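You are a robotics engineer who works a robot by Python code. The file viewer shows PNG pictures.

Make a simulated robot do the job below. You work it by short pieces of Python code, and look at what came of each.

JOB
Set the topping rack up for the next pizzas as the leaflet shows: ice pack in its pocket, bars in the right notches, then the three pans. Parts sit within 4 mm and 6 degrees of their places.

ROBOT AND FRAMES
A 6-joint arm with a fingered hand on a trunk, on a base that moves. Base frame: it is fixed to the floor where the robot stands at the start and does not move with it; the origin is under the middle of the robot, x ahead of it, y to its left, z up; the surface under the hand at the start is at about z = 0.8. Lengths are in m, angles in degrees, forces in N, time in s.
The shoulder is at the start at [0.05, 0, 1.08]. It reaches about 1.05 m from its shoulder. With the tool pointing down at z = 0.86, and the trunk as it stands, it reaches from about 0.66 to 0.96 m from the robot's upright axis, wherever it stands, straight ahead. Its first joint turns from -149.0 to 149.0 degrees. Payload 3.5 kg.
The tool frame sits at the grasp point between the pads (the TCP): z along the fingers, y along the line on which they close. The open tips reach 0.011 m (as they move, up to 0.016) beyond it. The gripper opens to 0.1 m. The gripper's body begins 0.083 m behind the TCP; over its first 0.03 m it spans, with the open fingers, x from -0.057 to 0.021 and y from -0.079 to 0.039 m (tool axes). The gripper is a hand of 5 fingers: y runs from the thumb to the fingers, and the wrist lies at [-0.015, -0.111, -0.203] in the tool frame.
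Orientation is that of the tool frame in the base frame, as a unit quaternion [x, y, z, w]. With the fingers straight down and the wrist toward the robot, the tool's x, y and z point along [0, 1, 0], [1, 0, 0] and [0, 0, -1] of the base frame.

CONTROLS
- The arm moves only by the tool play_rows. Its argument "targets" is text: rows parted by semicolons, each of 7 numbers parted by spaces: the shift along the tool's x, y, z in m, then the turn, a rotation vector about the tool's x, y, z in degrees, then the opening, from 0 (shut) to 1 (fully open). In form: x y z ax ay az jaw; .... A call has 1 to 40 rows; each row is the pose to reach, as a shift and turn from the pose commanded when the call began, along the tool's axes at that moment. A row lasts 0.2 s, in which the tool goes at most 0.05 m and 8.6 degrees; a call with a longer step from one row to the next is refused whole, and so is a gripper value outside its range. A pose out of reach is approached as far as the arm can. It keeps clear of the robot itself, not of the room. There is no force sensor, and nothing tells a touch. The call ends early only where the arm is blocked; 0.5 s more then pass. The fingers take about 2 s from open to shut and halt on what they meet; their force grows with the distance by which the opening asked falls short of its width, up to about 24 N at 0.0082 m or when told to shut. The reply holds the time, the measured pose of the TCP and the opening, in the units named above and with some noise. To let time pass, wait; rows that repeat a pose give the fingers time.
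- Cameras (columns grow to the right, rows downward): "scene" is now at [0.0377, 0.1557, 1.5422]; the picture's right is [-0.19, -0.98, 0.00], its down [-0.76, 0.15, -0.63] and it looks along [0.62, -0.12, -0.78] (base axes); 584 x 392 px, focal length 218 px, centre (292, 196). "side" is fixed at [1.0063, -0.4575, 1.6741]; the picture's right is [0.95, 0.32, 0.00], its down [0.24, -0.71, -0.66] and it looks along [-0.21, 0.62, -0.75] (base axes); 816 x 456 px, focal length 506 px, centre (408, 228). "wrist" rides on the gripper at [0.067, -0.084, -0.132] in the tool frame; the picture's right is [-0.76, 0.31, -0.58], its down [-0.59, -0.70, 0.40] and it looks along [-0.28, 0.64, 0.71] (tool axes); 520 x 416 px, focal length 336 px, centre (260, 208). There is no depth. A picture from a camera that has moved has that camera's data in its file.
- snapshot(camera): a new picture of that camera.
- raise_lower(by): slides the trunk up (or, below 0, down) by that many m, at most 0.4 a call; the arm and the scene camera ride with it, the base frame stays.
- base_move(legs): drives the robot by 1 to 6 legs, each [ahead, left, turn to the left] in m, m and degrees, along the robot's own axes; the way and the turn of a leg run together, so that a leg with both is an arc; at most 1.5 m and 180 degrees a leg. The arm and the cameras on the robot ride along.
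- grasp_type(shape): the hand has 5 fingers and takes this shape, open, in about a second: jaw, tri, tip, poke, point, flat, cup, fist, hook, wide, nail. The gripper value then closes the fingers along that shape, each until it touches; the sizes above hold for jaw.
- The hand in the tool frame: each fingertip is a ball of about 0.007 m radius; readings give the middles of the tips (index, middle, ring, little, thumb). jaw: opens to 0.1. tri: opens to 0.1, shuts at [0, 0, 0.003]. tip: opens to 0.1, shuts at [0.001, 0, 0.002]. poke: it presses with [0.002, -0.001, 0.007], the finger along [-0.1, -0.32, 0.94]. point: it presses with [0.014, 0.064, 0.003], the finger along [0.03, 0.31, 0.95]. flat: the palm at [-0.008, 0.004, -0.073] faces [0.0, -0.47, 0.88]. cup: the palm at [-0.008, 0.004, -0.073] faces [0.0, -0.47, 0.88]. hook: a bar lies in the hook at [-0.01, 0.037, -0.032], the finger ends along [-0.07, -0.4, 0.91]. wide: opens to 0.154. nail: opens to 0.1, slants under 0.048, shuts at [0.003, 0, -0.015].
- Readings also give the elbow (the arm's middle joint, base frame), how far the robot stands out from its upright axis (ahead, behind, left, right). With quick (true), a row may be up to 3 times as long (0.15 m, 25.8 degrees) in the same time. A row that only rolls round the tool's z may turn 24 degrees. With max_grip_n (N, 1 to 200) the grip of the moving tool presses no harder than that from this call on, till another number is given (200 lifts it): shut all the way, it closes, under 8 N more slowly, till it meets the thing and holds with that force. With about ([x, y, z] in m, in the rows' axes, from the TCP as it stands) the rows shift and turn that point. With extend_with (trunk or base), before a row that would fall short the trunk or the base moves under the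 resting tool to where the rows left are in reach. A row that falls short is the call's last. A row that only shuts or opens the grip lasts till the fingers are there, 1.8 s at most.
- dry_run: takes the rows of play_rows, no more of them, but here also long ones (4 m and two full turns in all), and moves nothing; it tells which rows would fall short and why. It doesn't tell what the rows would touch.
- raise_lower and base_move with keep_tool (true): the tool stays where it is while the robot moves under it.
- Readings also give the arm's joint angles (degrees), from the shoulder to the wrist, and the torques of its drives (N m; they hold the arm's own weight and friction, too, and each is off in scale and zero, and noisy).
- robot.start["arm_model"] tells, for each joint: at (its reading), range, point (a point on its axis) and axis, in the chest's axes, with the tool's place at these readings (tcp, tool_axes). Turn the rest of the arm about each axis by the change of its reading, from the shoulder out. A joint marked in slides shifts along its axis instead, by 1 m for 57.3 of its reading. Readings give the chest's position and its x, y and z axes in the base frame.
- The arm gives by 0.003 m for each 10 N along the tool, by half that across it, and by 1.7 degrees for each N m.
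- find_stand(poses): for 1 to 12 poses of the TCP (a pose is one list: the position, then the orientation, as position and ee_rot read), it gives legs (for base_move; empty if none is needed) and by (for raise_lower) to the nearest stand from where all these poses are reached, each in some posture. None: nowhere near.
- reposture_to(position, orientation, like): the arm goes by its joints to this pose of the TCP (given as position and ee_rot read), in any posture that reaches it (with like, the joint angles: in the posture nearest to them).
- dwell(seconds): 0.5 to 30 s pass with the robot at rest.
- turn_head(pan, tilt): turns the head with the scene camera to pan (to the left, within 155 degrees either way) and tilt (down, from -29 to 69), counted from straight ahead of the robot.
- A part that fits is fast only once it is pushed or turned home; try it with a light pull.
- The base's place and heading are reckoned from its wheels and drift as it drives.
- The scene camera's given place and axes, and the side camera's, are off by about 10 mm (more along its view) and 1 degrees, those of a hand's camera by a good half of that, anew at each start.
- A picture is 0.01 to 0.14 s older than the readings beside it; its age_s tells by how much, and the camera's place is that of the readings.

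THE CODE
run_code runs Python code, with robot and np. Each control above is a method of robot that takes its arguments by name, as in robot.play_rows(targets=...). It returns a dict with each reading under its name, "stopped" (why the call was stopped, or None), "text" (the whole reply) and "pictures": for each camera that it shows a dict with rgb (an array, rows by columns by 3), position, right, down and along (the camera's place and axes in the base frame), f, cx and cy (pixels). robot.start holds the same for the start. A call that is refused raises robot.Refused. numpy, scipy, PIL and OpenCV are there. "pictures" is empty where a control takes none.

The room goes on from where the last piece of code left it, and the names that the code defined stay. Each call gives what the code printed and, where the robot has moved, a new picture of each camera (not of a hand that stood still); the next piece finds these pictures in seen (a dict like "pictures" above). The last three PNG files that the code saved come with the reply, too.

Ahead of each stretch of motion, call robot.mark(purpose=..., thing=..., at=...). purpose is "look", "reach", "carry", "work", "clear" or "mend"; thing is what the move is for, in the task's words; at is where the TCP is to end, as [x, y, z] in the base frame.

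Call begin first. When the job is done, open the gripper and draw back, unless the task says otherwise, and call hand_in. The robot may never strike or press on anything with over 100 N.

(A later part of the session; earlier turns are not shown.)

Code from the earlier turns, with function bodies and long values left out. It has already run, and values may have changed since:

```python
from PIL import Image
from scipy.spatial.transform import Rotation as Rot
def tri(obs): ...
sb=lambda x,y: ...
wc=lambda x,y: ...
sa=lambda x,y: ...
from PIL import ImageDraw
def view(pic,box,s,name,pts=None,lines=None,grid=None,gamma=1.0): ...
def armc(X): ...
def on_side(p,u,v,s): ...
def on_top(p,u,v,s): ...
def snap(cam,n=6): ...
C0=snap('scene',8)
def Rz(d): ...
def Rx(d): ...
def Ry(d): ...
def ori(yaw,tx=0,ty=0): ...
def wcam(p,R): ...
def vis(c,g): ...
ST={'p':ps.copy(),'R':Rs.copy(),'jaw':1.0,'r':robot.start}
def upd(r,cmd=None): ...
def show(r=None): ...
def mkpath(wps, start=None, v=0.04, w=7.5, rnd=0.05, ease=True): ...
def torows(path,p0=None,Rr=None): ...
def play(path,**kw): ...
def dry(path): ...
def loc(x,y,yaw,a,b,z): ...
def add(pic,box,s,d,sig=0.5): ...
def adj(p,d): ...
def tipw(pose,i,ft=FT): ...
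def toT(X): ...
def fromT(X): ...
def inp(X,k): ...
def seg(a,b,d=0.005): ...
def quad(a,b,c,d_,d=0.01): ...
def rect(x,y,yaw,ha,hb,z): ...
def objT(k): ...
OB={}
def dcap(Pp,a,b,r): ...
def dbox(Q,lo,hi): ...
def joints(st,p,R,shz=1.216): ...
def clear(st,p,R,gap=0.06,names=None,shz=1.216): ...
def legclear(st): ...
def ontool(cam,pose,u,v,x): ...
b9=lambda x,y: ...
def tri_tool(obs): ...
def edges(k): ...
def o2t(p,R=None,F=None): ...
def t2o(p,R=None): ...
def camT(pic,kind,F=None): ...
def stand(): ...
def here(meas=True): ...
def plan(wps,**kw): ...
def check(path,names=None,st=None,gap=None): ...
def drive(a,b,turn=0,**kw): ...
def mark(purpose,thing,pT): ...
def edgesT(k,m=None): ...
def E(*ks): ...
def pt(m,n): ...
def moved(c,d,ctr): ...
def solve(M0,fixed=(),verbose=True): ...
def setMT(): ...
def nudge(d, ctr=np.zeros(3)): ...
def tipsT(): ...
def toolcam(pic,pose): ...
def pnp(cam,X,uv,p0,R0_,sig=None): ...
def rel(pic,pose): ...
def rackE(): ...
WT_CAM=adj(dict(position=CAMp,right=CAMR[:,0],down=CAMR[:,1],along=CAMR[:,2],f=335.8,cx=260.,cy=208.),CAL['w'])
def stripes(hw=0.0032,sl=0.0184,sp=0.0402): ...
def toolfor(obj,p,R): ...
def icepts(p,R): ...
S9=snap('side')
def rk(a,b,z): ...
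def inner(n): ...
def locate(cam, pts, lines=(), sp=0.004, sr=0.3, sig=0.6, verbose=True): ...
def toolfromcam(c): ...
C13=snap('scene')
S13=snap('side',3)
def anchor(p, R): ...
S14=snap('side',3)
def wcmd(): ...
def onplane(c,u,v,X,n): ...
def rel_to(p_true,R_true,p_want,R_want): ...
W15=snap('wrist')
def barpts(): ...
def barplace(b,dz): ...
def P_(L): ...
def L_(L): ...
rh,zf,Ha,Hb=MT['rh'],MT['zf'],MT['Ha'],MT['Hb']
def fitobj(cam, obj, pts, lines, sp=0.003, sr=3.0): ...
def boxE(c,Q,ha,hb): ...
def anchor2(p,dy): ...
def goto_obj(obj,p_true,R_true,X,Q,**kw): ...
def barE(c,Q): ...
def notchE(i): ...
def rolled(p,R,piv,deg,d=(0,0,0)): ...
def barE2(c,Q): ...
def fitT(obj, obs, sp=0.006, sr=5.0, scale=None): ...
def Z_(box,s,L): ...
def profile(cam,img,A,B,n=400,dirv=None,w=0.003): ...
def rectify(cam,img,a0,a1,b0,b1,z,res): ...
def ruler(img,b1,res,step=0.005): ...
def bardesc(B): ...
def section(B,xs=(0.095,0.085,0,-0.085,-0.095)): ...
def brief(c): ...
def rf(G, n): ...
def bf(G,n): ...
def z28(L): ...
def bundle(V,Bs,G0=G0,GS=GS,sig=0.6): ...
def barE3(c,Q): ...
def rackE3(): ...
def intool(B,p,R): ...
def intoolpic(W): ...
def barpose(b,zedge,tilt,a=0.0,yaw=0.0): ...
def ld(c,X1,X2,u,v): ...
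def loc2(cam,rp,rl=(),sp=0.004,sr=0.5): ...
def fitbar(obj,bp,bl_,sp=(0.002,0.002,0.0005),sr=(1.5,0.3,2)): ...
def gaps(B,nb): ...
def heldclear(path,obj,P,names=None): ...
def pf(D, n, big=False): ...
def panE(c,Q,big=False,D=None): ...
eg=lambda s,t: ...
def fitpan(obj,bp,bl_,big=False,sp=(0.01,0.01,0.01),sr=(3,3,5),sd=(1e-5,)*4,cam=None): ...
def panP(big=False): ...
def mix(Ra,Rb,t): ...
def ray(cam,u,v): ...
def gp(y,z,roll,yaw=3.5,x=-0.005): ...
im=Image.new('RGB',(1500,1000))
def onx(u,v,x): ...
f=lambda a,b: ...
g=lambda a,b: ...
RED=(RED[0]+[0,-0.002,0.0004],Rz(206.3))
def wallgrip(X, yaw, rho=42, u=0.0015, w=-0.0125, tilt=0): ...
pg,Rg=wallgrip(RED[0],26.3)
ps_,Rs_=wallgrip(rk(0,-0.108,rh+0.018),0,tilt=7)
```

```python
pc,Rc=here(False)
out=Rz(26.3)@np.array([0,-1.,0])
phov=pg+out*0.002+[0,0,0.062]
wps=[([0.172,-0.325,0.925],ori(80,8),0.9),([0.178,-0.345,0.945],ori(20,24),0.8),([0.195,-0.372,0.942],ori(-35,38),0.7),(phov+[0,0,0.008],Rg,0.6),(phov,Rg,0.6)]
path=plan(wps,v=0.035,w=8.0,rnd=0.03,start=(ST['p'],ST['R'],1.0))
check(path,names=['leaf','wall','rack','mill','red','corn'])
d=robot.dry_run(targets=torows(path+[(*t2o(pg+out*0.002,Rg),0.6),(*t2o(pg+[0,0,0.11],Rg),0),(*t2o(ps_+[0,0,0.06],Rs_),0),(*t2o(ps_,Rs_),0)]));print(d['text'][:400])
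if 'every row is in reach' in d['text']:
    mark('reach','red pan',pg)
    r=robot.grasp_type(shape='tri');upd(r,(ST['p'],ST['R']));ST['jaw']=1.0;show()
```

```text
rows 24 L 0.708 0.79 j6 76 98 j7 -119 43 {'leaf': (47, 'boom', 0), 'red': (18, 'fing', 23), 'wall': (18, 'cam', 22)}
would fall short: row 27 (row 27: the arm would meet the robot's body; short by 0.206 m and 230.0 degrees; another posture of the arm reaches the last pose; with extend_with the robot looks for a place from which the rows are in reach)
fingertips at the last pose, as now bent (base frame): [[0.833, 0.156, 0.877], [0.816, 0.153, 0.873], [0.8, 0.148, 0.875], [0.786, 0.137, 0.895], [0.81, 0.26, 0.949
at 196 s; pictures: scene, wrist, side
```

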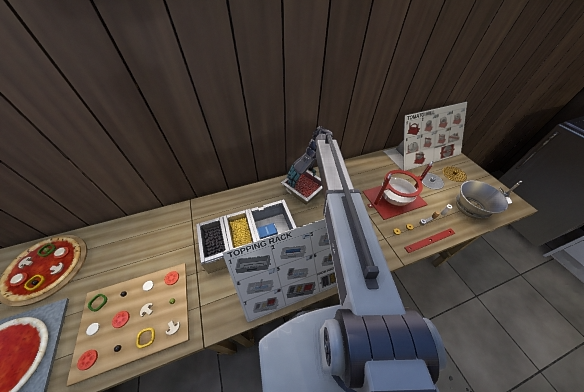

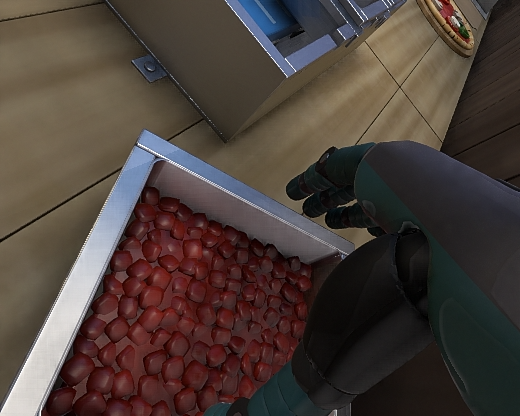

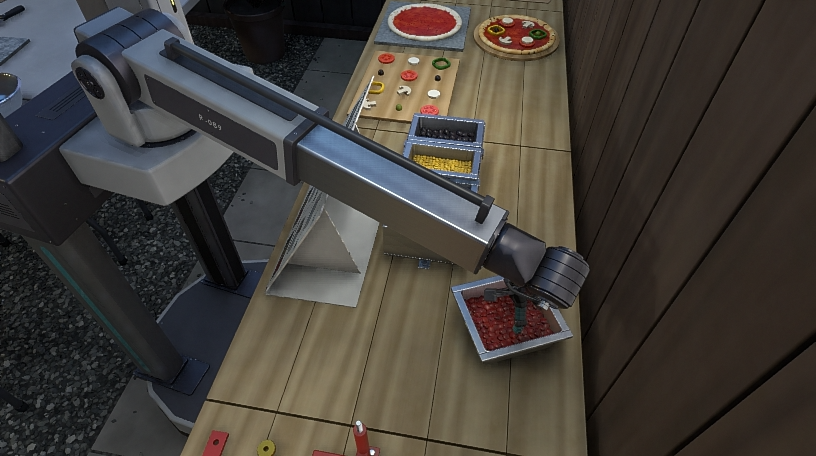

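```python
def torows(path,p0=None,Rr=None):
    p0=ST['p'] if p0 is None else p0; Rr=ST['R'] if Rr is None else Rr
    out=[];prev=np.zeros(3)
    for p,R,j in path:
        d=Rr.T@(p-p0);rv=np.degrees(Rot.from_matrix(Rr.T@R).as_rotvec());a=np.linalg.norm(rv)
        if a>1e-6:
            alt=rv*(a-360)/a
            if np.linalg.norm(alt-prev)<np.linalg.norm(rv-prev): rv=alt
        prev=rv
        out.append('%.4f %.4f %.4f %.2f %.2f %.2f %.3f'%(*d,*rv,np.clip(j,0,1)))
    return '; '.join(out)
d=robot.dry_run(targets=torows(path+[(*t2o(pg+out*0.002,Rg),0.6),(*t2o(pg+[0,0,0.11],Rg),0),(*t2o(ps_+[0,0,0.06],Rs_),0),(*t2o(ps_,Rs_),0)]));print(d['text'][:400])
rv=np.array([[float(x) for x in s.split()[3:6]] for s in torows(path).split(';')]);print(np.round(np.linalg.norm(np.diff(rv,axis=0),axis=1),1))
```

```text
every row is in reach
fingertips at the last pose, as now bent (base frame): [[0.833, 0.156, 0.877], [0.816, 0.153, 0.873], [0.8, 0.148, 0.875], [0.786, 0.137, 0.895], [0.81, 0.26, 0.949]]
[7.7 7.7 7.7 7.7 7.7 7.7 7.7 7.7 7.7 7.7 7.6 7.7 7.8 7.8 7.8 7.8 7.8 7.8 7.9 8.  8.  5.7 1.3]
at 199 s; pictures: scene, wrist, side
```

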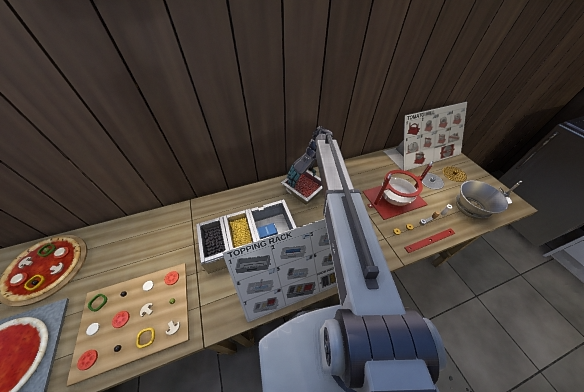

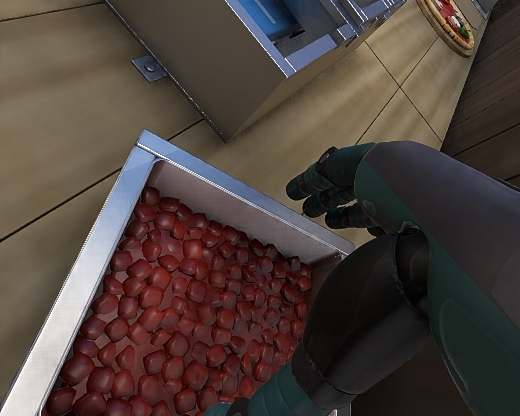

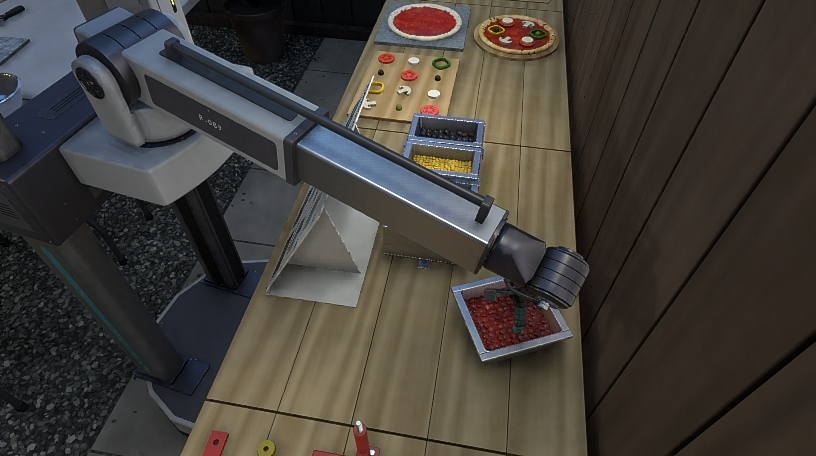

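```python
mark('reach','red pan',pg)
r=robot.grasp_type(shape='tri');upd(r,(ST['p'],ST['R']));ST['jaw']=1.0;show()
view(intoolpic(snap('wrist',4)),(200,120,460,416),4,'w.png',gamma=0.6)
```

```text
stopped None
  time 199.5
  position [1.0121, 0.0952, 0.8895]
  ee_rot [-0.201, 0.979, -0.019, 0.005]
  finger_gap 0.0993
  fingertips [[0.009, 0.0563, -0.0004], [-0.0077, 0.0579, 0.0043], [-0.0232, -0.0138, -0.0322], [-0.0351, -0.0135, -0.0406], [0.0009, -0.0576, 0.0028]]
  joint angles [10.3, 81.1, 0.0, 16.8, 29.1, -100.3, -122.7]
  joint torques [0.46, 20.16, 0.16, -3.91, 0.74, -0.3, 0.1]
  trunk travel left (down, up) [-0.712, -0.002]
  robot x, y, heading [0.2601, 0.1319, 0.6]
  chest position [0.2631, 0.1359, 1.2177]
at 199 s; pictures: scene, wrist, side, w.png
```

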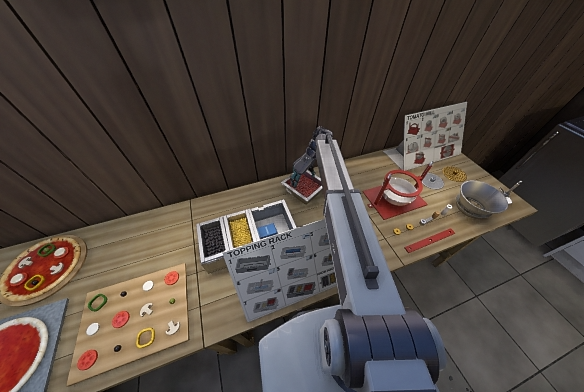

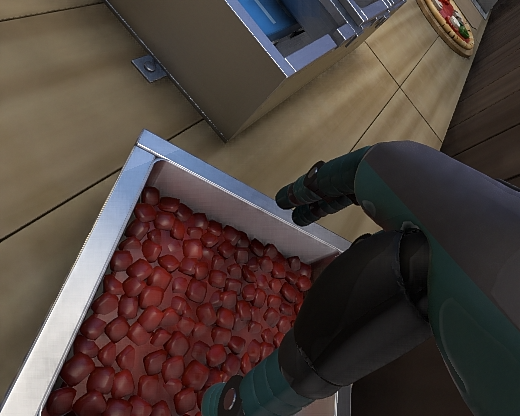

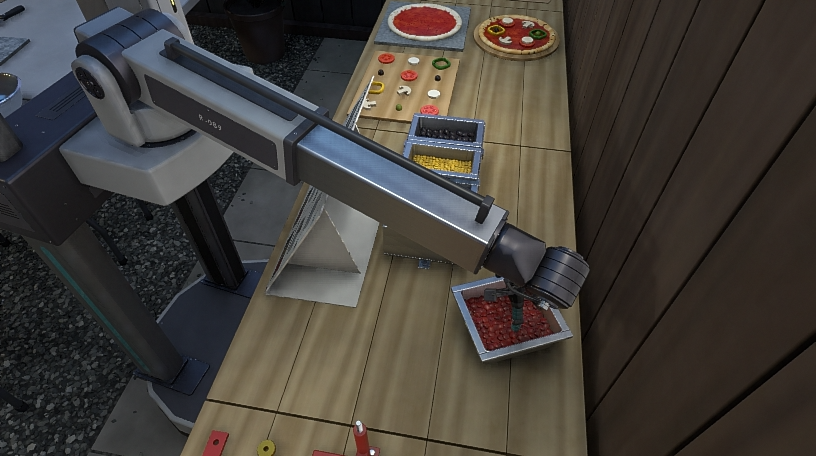

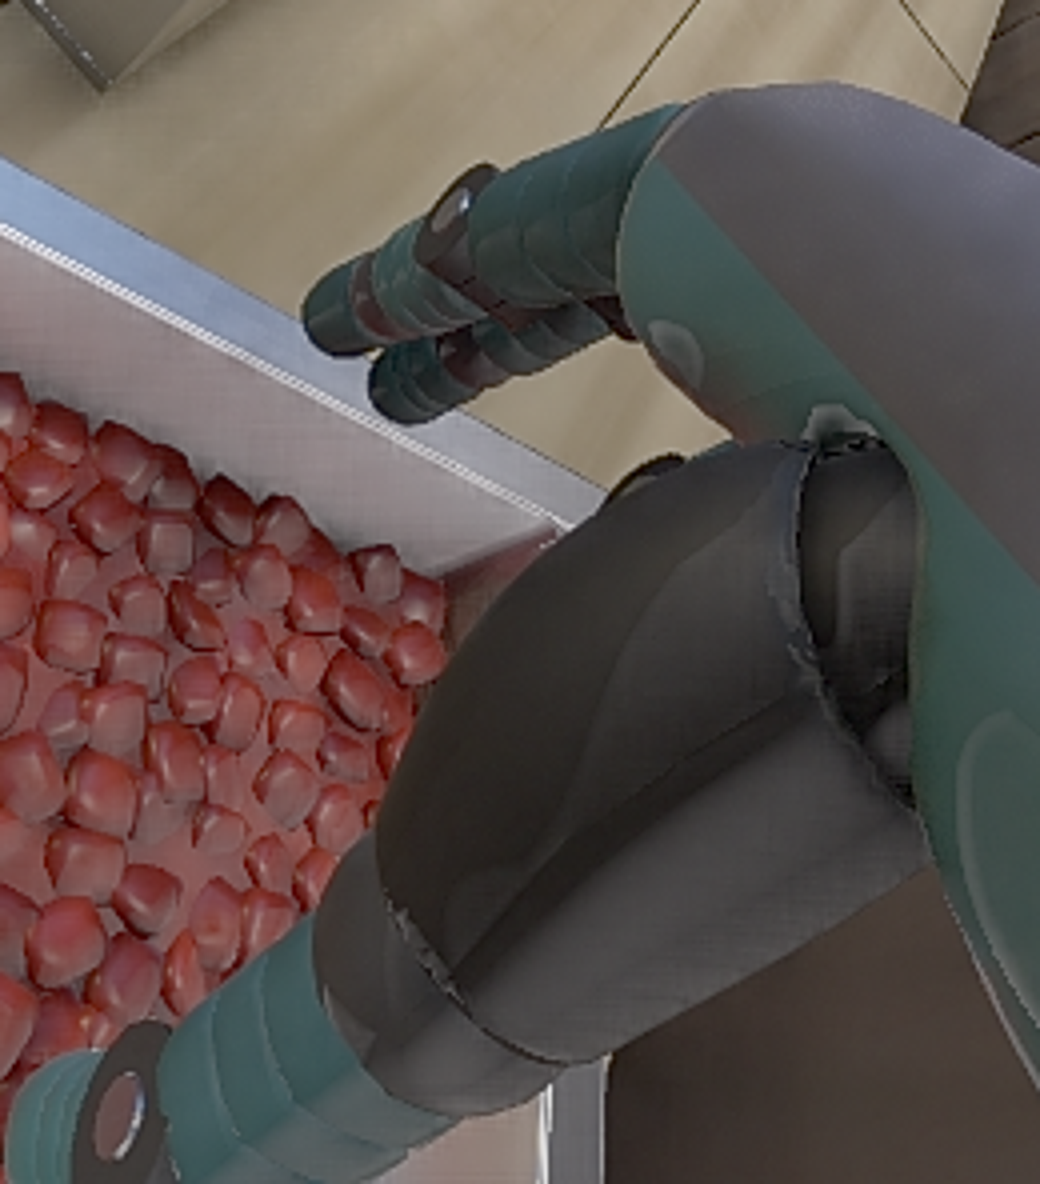

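```python
print([onx(365,244,x) for x in(-0.016,-0.019,-0.022)])
js=[1.0,1.0,0.9,0.8,0.7]+[0.6]*30
path=[(p,R,js[i]) for i,(p,R,j) in enumerate(path)]
mark('reach','red pan',pg)
r=play(path);show()
W=snap('wrist',8);S=snap('side',8);wt=intoolpic(W);cs=camT(S,'s');cw=camT(W,'w')
view(cw,(0,0,520,416),2.8,'w.png',lines=panE(*RED,True),gamma=0.7)
view(cs,(450,250,600,400),8,'s2.png',gamma=0.7)
```

```text
[array([-16. ,  19.3, -45.8]), array([-19. ,  22.8, -42.8]), array([-22. ,  26.2, -39.7])]
err mm [-1.5  0.4  0.6] deg [ 0.03 -0.33 -0.22]
  stopped None
  time 204.7
  position [1.0601, 0.0285, 0.9127]
  ee_rot [0.89, 0.284, -0.106, -0.341]
  finger_gap 0.0608
  fingertips [[0.0081, 0.0368, 0.0038], [-0.0088, 0.0372, 0.0043], [-0.0243, -0.0167, -0.0409], [-0.034, -0.0162, -0.0495], [0.0, -0.0382, 0.0038]]
  joint angles [12.3, 84.3, 0.0, 17.5, 3.6, -87.7, 42.6]
  joint torques [0.46, 21.24, 0.33, -2.77, 0.11, 0.16, 0.08]
  trunk travel left (down, up) [-0.712, -0.002]
  robot x, y, heading [0.2601, 0.1319, 0.6]
  chest position [0.2631, 0.1357, 1.2177]
at 205 s; pictures: scene, wrist, side, w.png, s2.png
```

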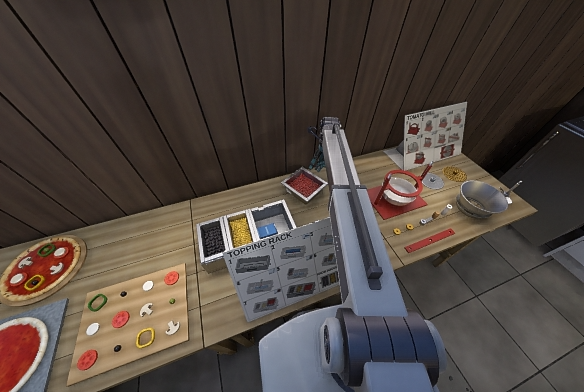

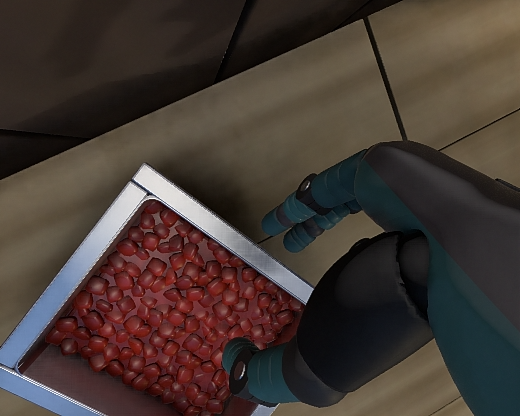

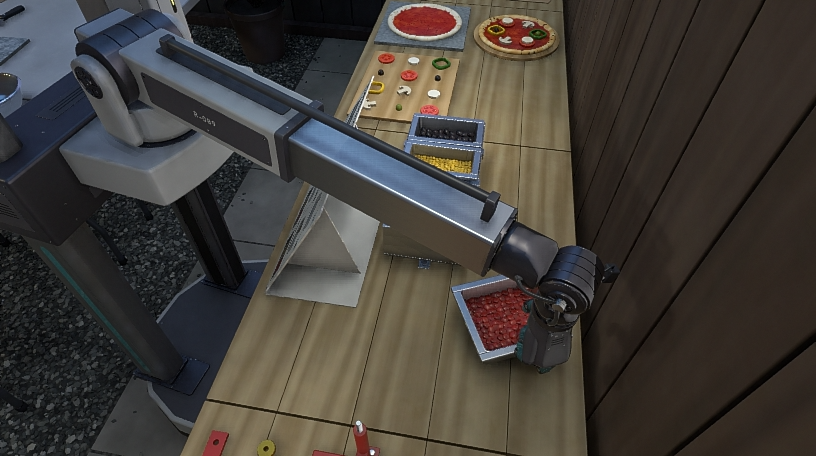

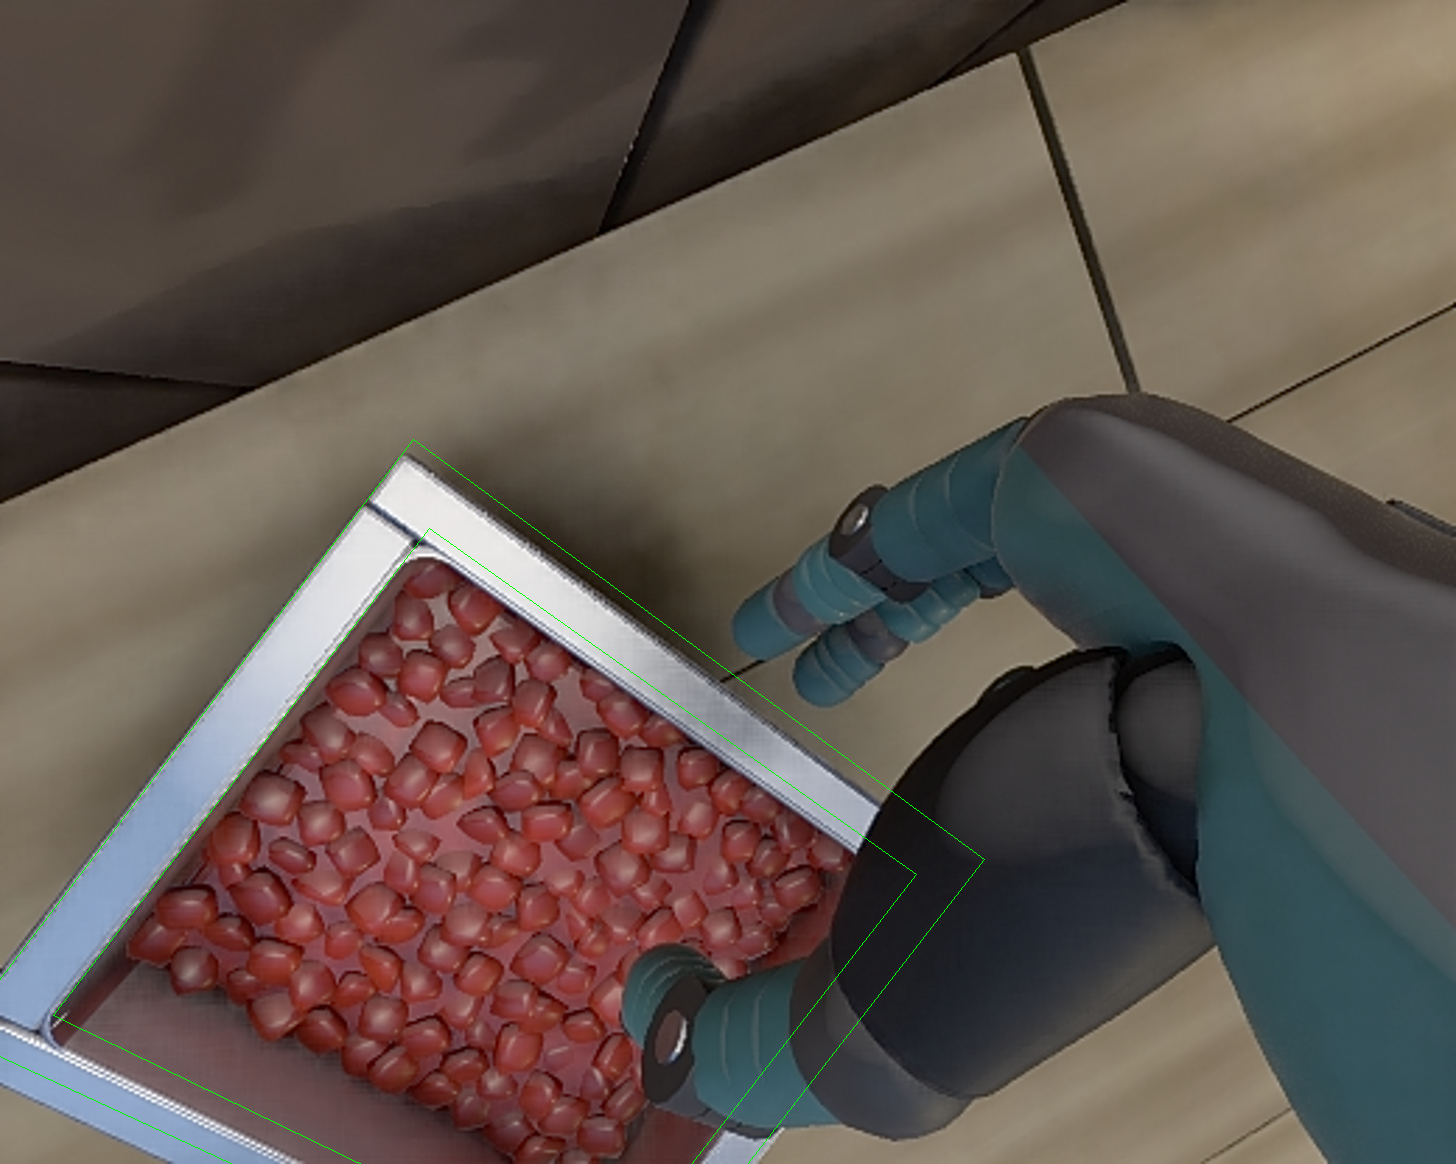

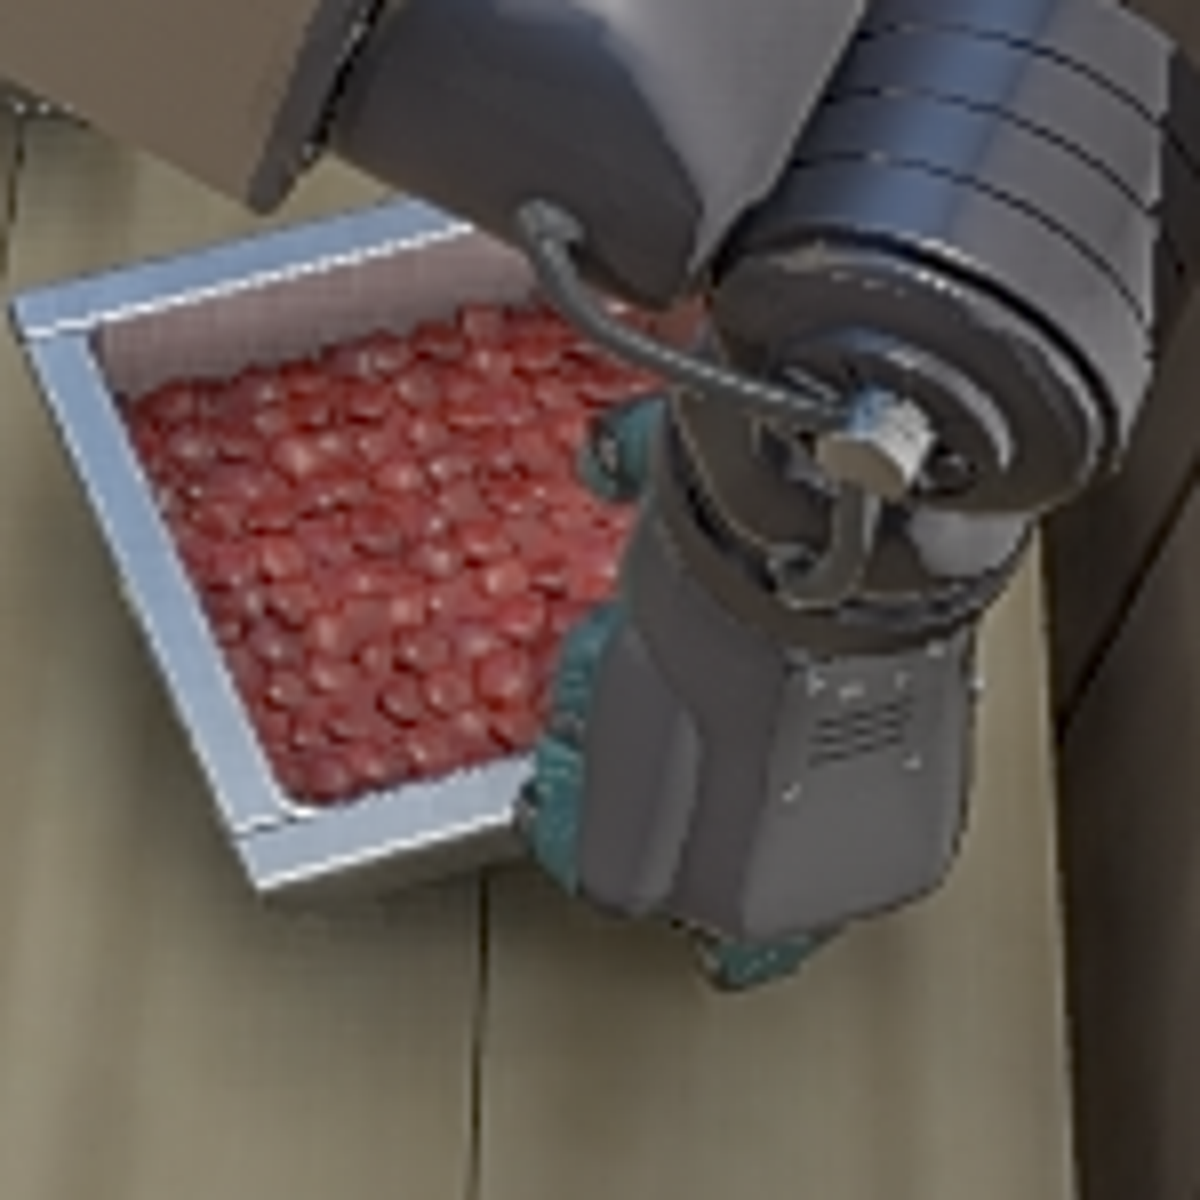

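```python
view(wt,(110,150,330,300),6,'a.png',gamma=0.7)
view(wt,(0,320,300,416),4.7,'b.png',gamma=0.7)
```

```text
at 205 s; pictures: a.png, b.png
```

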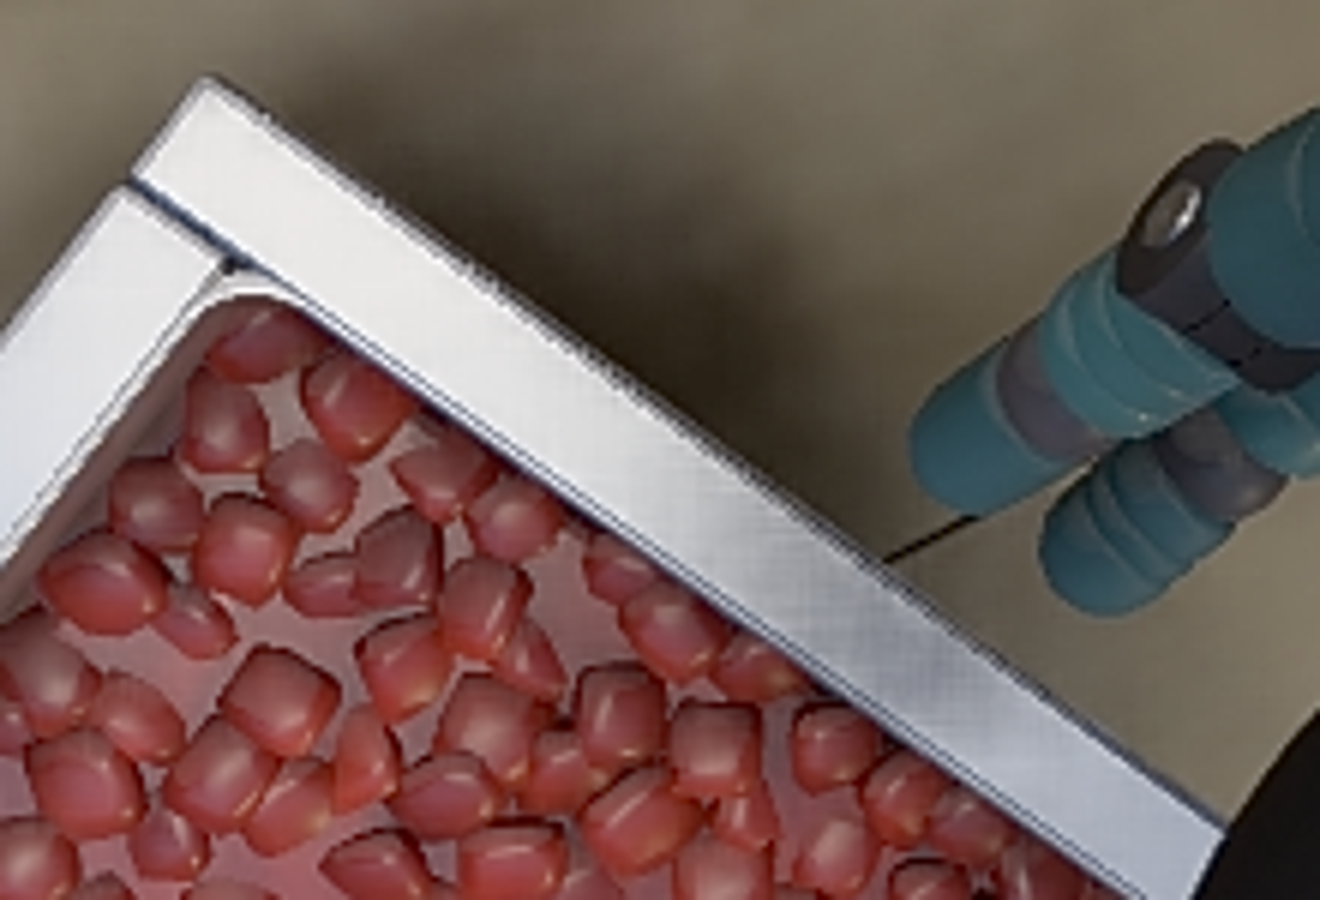

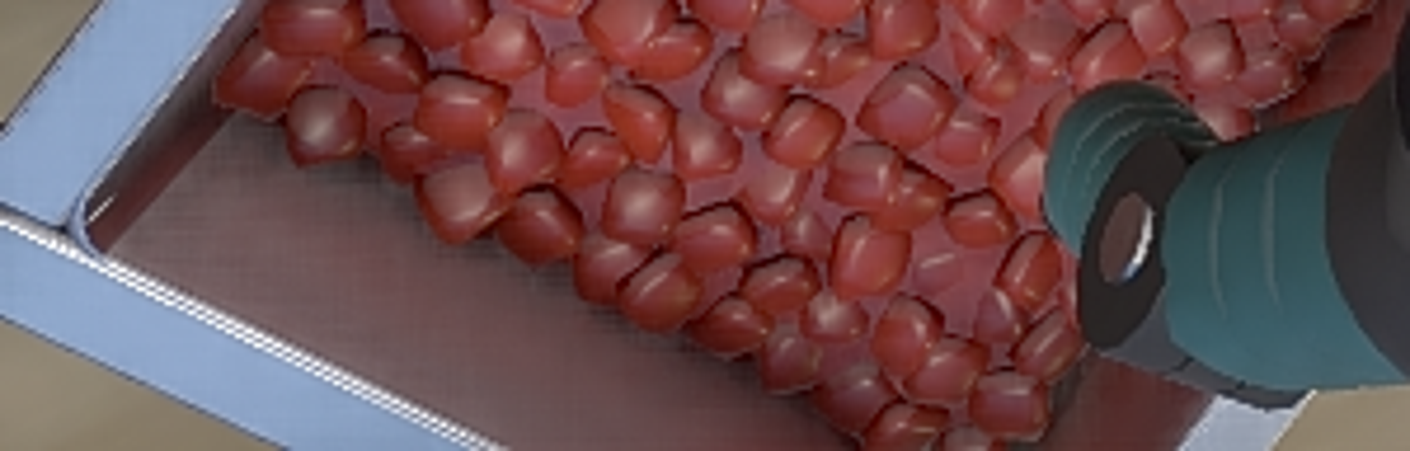

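```python
bl_=Z_((110,150),6,[(*eg('n','t'),197,75),(*eg('n','t'),2,328),(*eg('L','t'),222,74),(*eg('L','t'),700,430),(*eg('L','t'),1222,822)])+\
 Z_((0,320),4.7,[(*eg('n','t'),93,0),(*eg('n','t'),2,125),(*eg('R','t'),2,320),(*eg('R','t'),280,449),(*eg('f','t'),1312,394),(*eg('f','t'),1272,449)])
p,R=here();P0=intool((RED[0],Rz(26.3)),p-[0,0,0.0023],R)
PR,D_=fitpan(P0,[],bl_,big=True,sr=(0.5,0.5,0.5),sp=(0.01,0.01,0.01))
def uw(P,t):  # tool point -> (along wall, outward from inner top edge, up from rim top) in mm
    q=P[1].T@(np.array(t)-P[0]);return np.round([q[0]*1000,(-q[1]-0.067)*1000,q[2]*1000],1)
print('tcp',uw(PR,[0,0,0]),[uw(PR,t) for t in ST['r']['fingertips']])
print('pan world by measured',p+R@PR[0],np.degrees(Rot.from_matrix(R@PR[1]).as_euler('ZYX')))
print('tool in pan',np.degrees(Rot.from_matrix(ori(-90,42).T@PR[1].T).as_rotvec()))
print('thumb IP',[onx(672/2.8,1040/2.8,x) for x in(0.009,0.011)],'index PIP',onx(856/2.8,520/2.8,0.016))
view(wt,(0,0,520,416),2.8,'w.png',lines=panE(*PR,True),gamma=0.7)
```

```text
bar in tool [  0.5 -19.8  81.8] [-41.84  -0.35  -0.1 ]
moved [ 0.9 -2.8  2.3] [0.15 0.39 0.36] sd [0.2 0.3 0.5] [0.42 0.27 0.21] {'pa': np.float64(88.1), 'ps': 53.2, 'pl': np.float64(80.5), 'rw': np.float64(13.5), 'rt': np.float64(6.7)} [-0.3  0.1 -0.4 -0.1  0.6 -0.4  0.7 -0.   0.1 -0.3  0.2]
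tcp [-1.2  5.8 47.8] [array([ 7.1, 30.7, 20.5]), array([-9.8, 30.8, 19.8]), array([-25.6,  20.7,  89.4]), array([-35.3,  26.8,  95.4]), array([ -1.5, -25.2,  70.4])]
pan world by measured [ 0.178  -0.3265  0.8651] [25.7724 -0.0513  0.1503]
tool in pan [-0.3123 -0.0326 -0.3882]
thumb IP [array([  9. , -49.9, -16.8]), array([ 11. , -50.9, -20.5])] index PIP [ 16.   41.7 -30.9]
at 205 s; pictures: w.png
```

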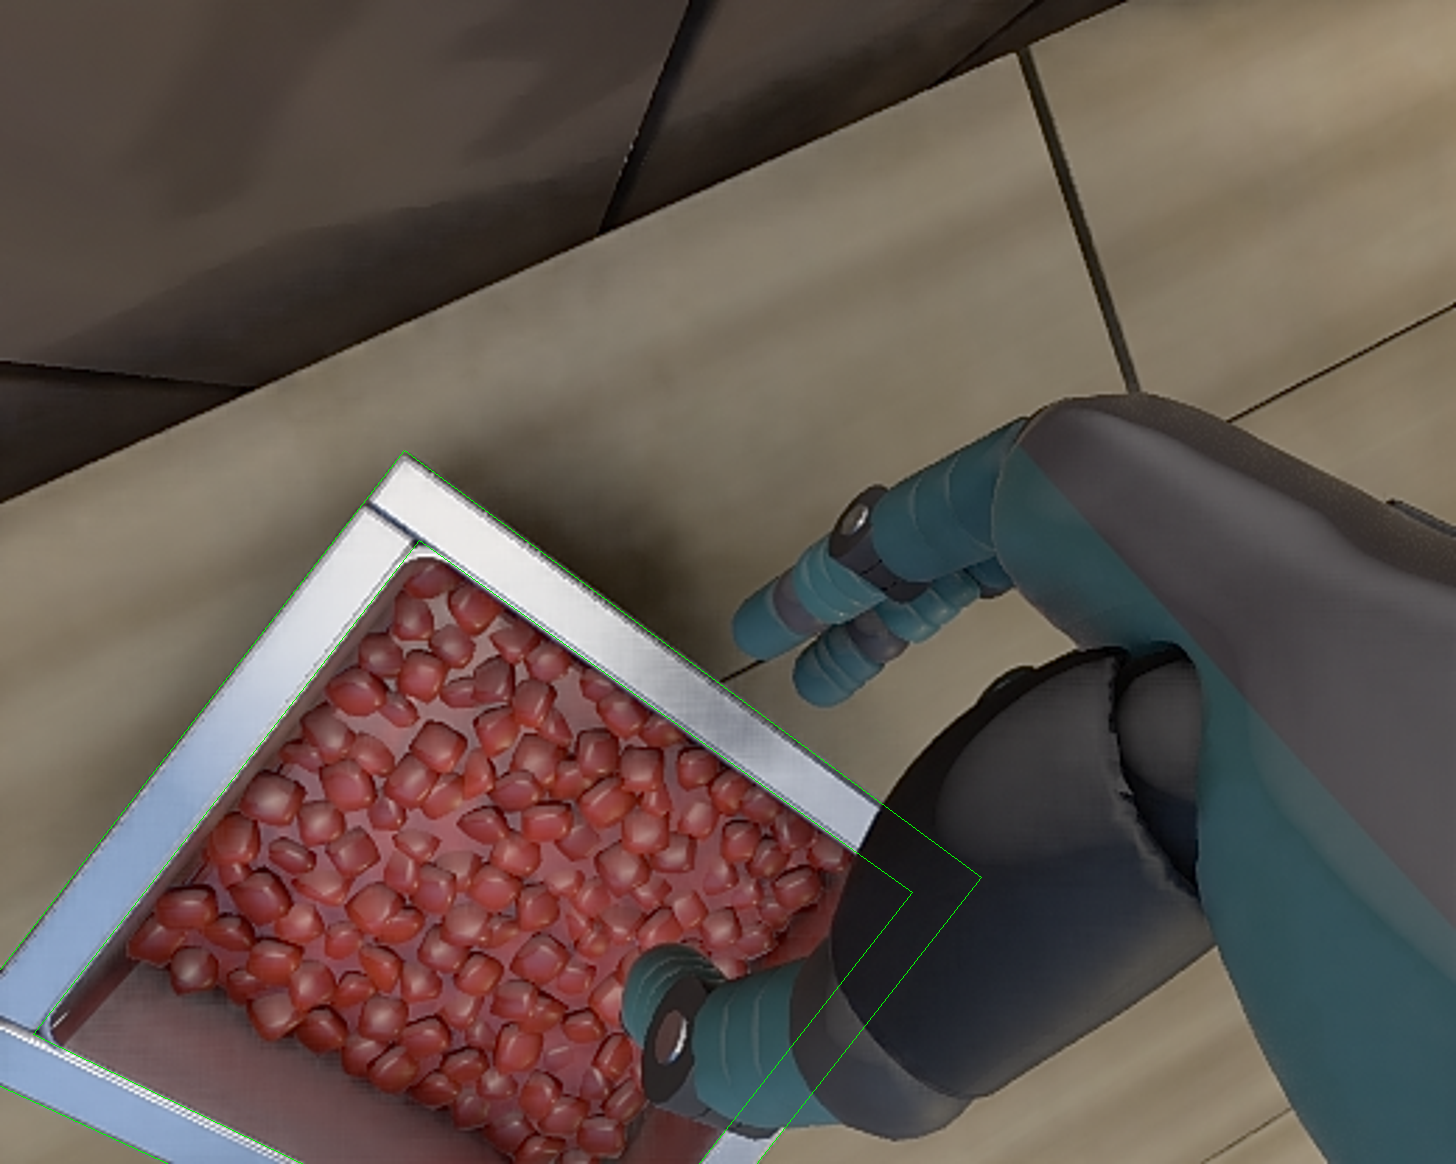

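```python
pc,Rc=here(False)
Qw=Rc@PR[1]
d=np.array([0.0012,-(0.0022-0.0058),-0.0133-0.0478])
pe=pc+Rz(26)@d;Re=Rz(-0.3)@Rc;print(pe)
path=plan([(pe+[0,0,0.012],Re,0.6),(pe,Re,0.6)],v=0.016,rnd=0.004)
path[-1]=(*path[-1][:2],0.52);path.append((*path[-1][:2],0.22))
check(path,names=['leaf','wall','mill'])
mark('reach','red pan',pe)
r=play(path);show()
W=snap('wrist',8);S=snap('side',8);wt=intoolpic(W);cs=camT(S,'s');cw=camT(W,'w')
PG=(PR[0]-Rc.T@(pe-pc),PR[1])
view(wt,(0,0,520,416),2.8,'w.png',lines=panE(*PG,True),gamma=0.7)
view(cs,(450,250,600,400),8,'s2.png',gamma=0.7)
print([uw(PG,t) for t in ST['r']['fingertips']])
```

```text
[ 0.2095 -0.3896  0.851 ]
rows 7 L 0.79 0.796 j6 83 87 j7 43 43 {'wall': (17, 'cam', 0), 'leaf': (38, 'boom', 5)}
err mm [-1.7  0.9  0.9] deg [ 0.05 -0.25  0.26]
  stopped None
  time 207.8
  position [1.0588, 0.0327, 0.8519]
  ee_rot [0.889, 0.285, -0.107, -0.341]
  finger_gap 0.0222
  fingertips [[0.0094, 0.0182, 0.0028], [-0.0094, 0.0179, 0.0025], [-0.0243, -0.0167, -0.0409], [-0.0336, -0.0163, -0.0487], [-0.0002, -0.0191, 0.0029]]
  joint angles [12.0, 79.9, 0.0, 17.9, 3.6, -83.3, 42.5]
  joint torques [0.43, 20.7, 0.15, -4.18, 0.17, 0.02, 0.08]
  trunk travel left (down, up) [-0.712, -0.002]
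  robot x, y, heading [0.2601, 0.1319, 0.6]
  chest position [0.2631, 0.1357, 1.2177]
[array([  9.8,  14.2, -27.5]), array([ -9. ,  14.3, -27.1]), array([-24.1,  17.4,  28.3]), array([-33.4,  23. ,  33.8]), array([ -0.1, -13.6,  -2.8])]
at 208 s; pictures: scene, wrist, side, w.png, s2.png
```

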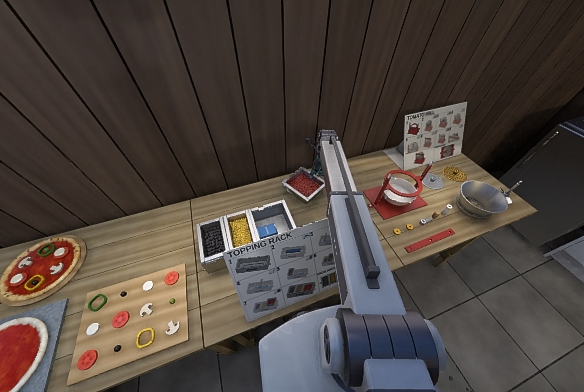

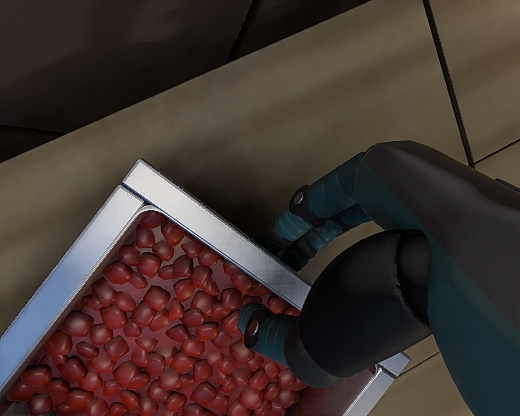

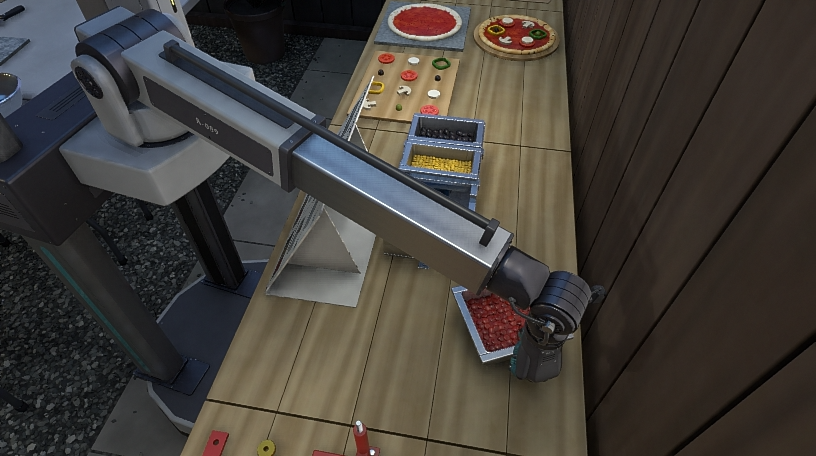

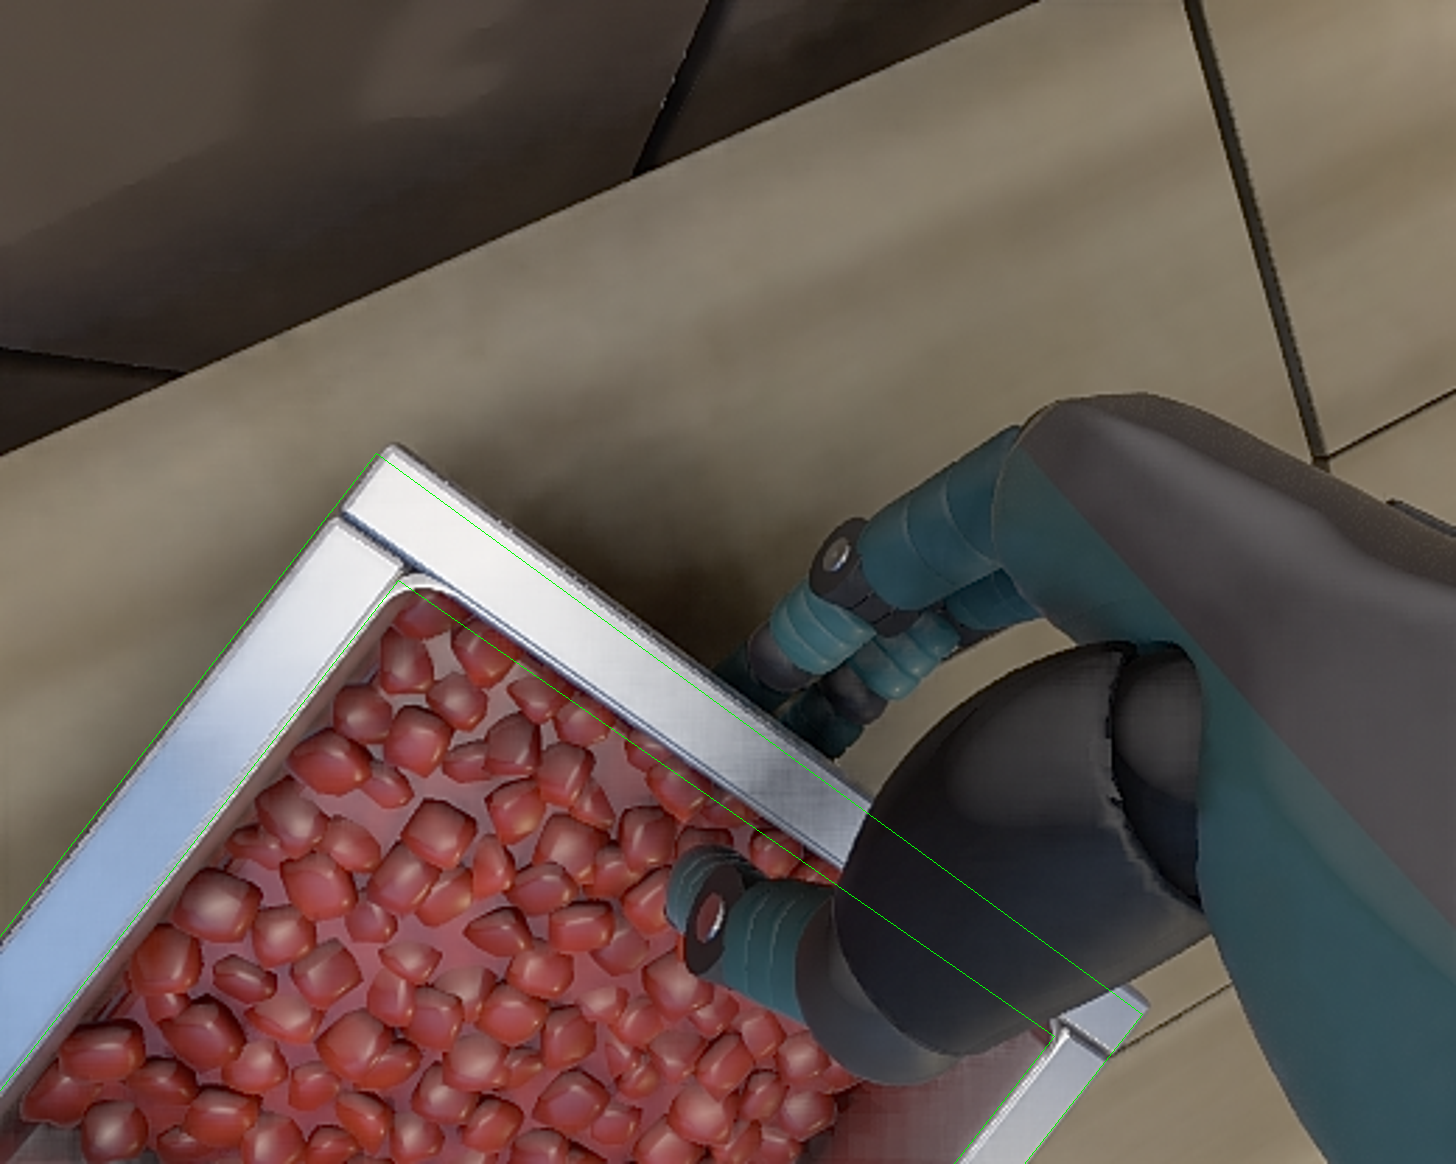

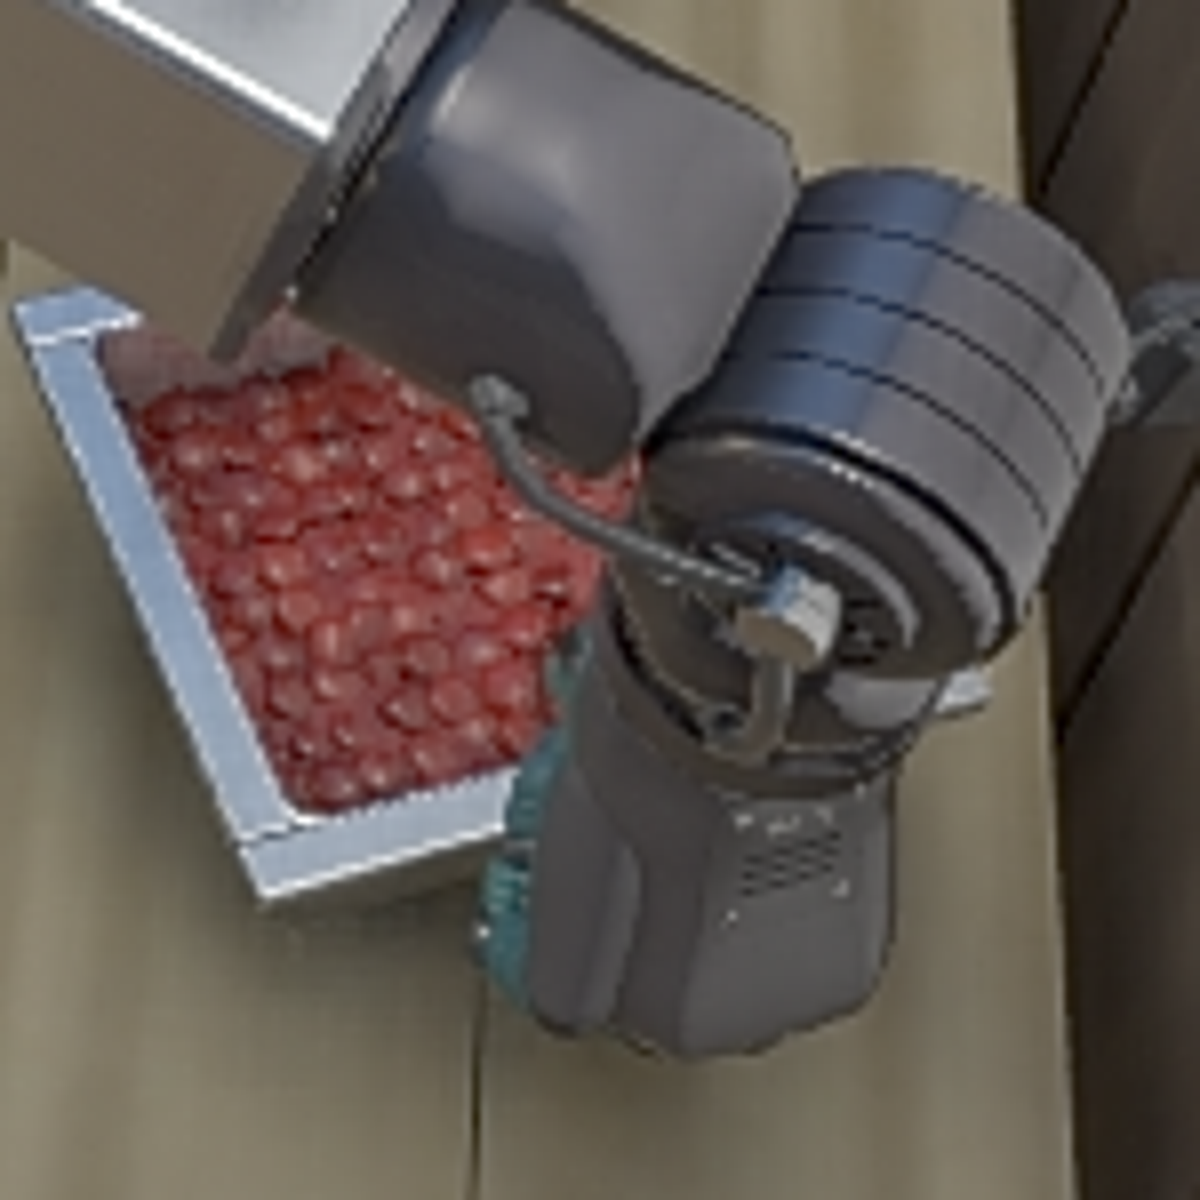

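```python
view(wt,(110,150,330,330),6,'a.png',gamma=0.6)
view(wt,(330,330,430,416),10,'b.png',gamma=0.6)
view(wt,(0,290,100,416),7,'c.png',gamma=0.6)
```

```text
at 208 s; pictures: a.png, b.png, c.png
```

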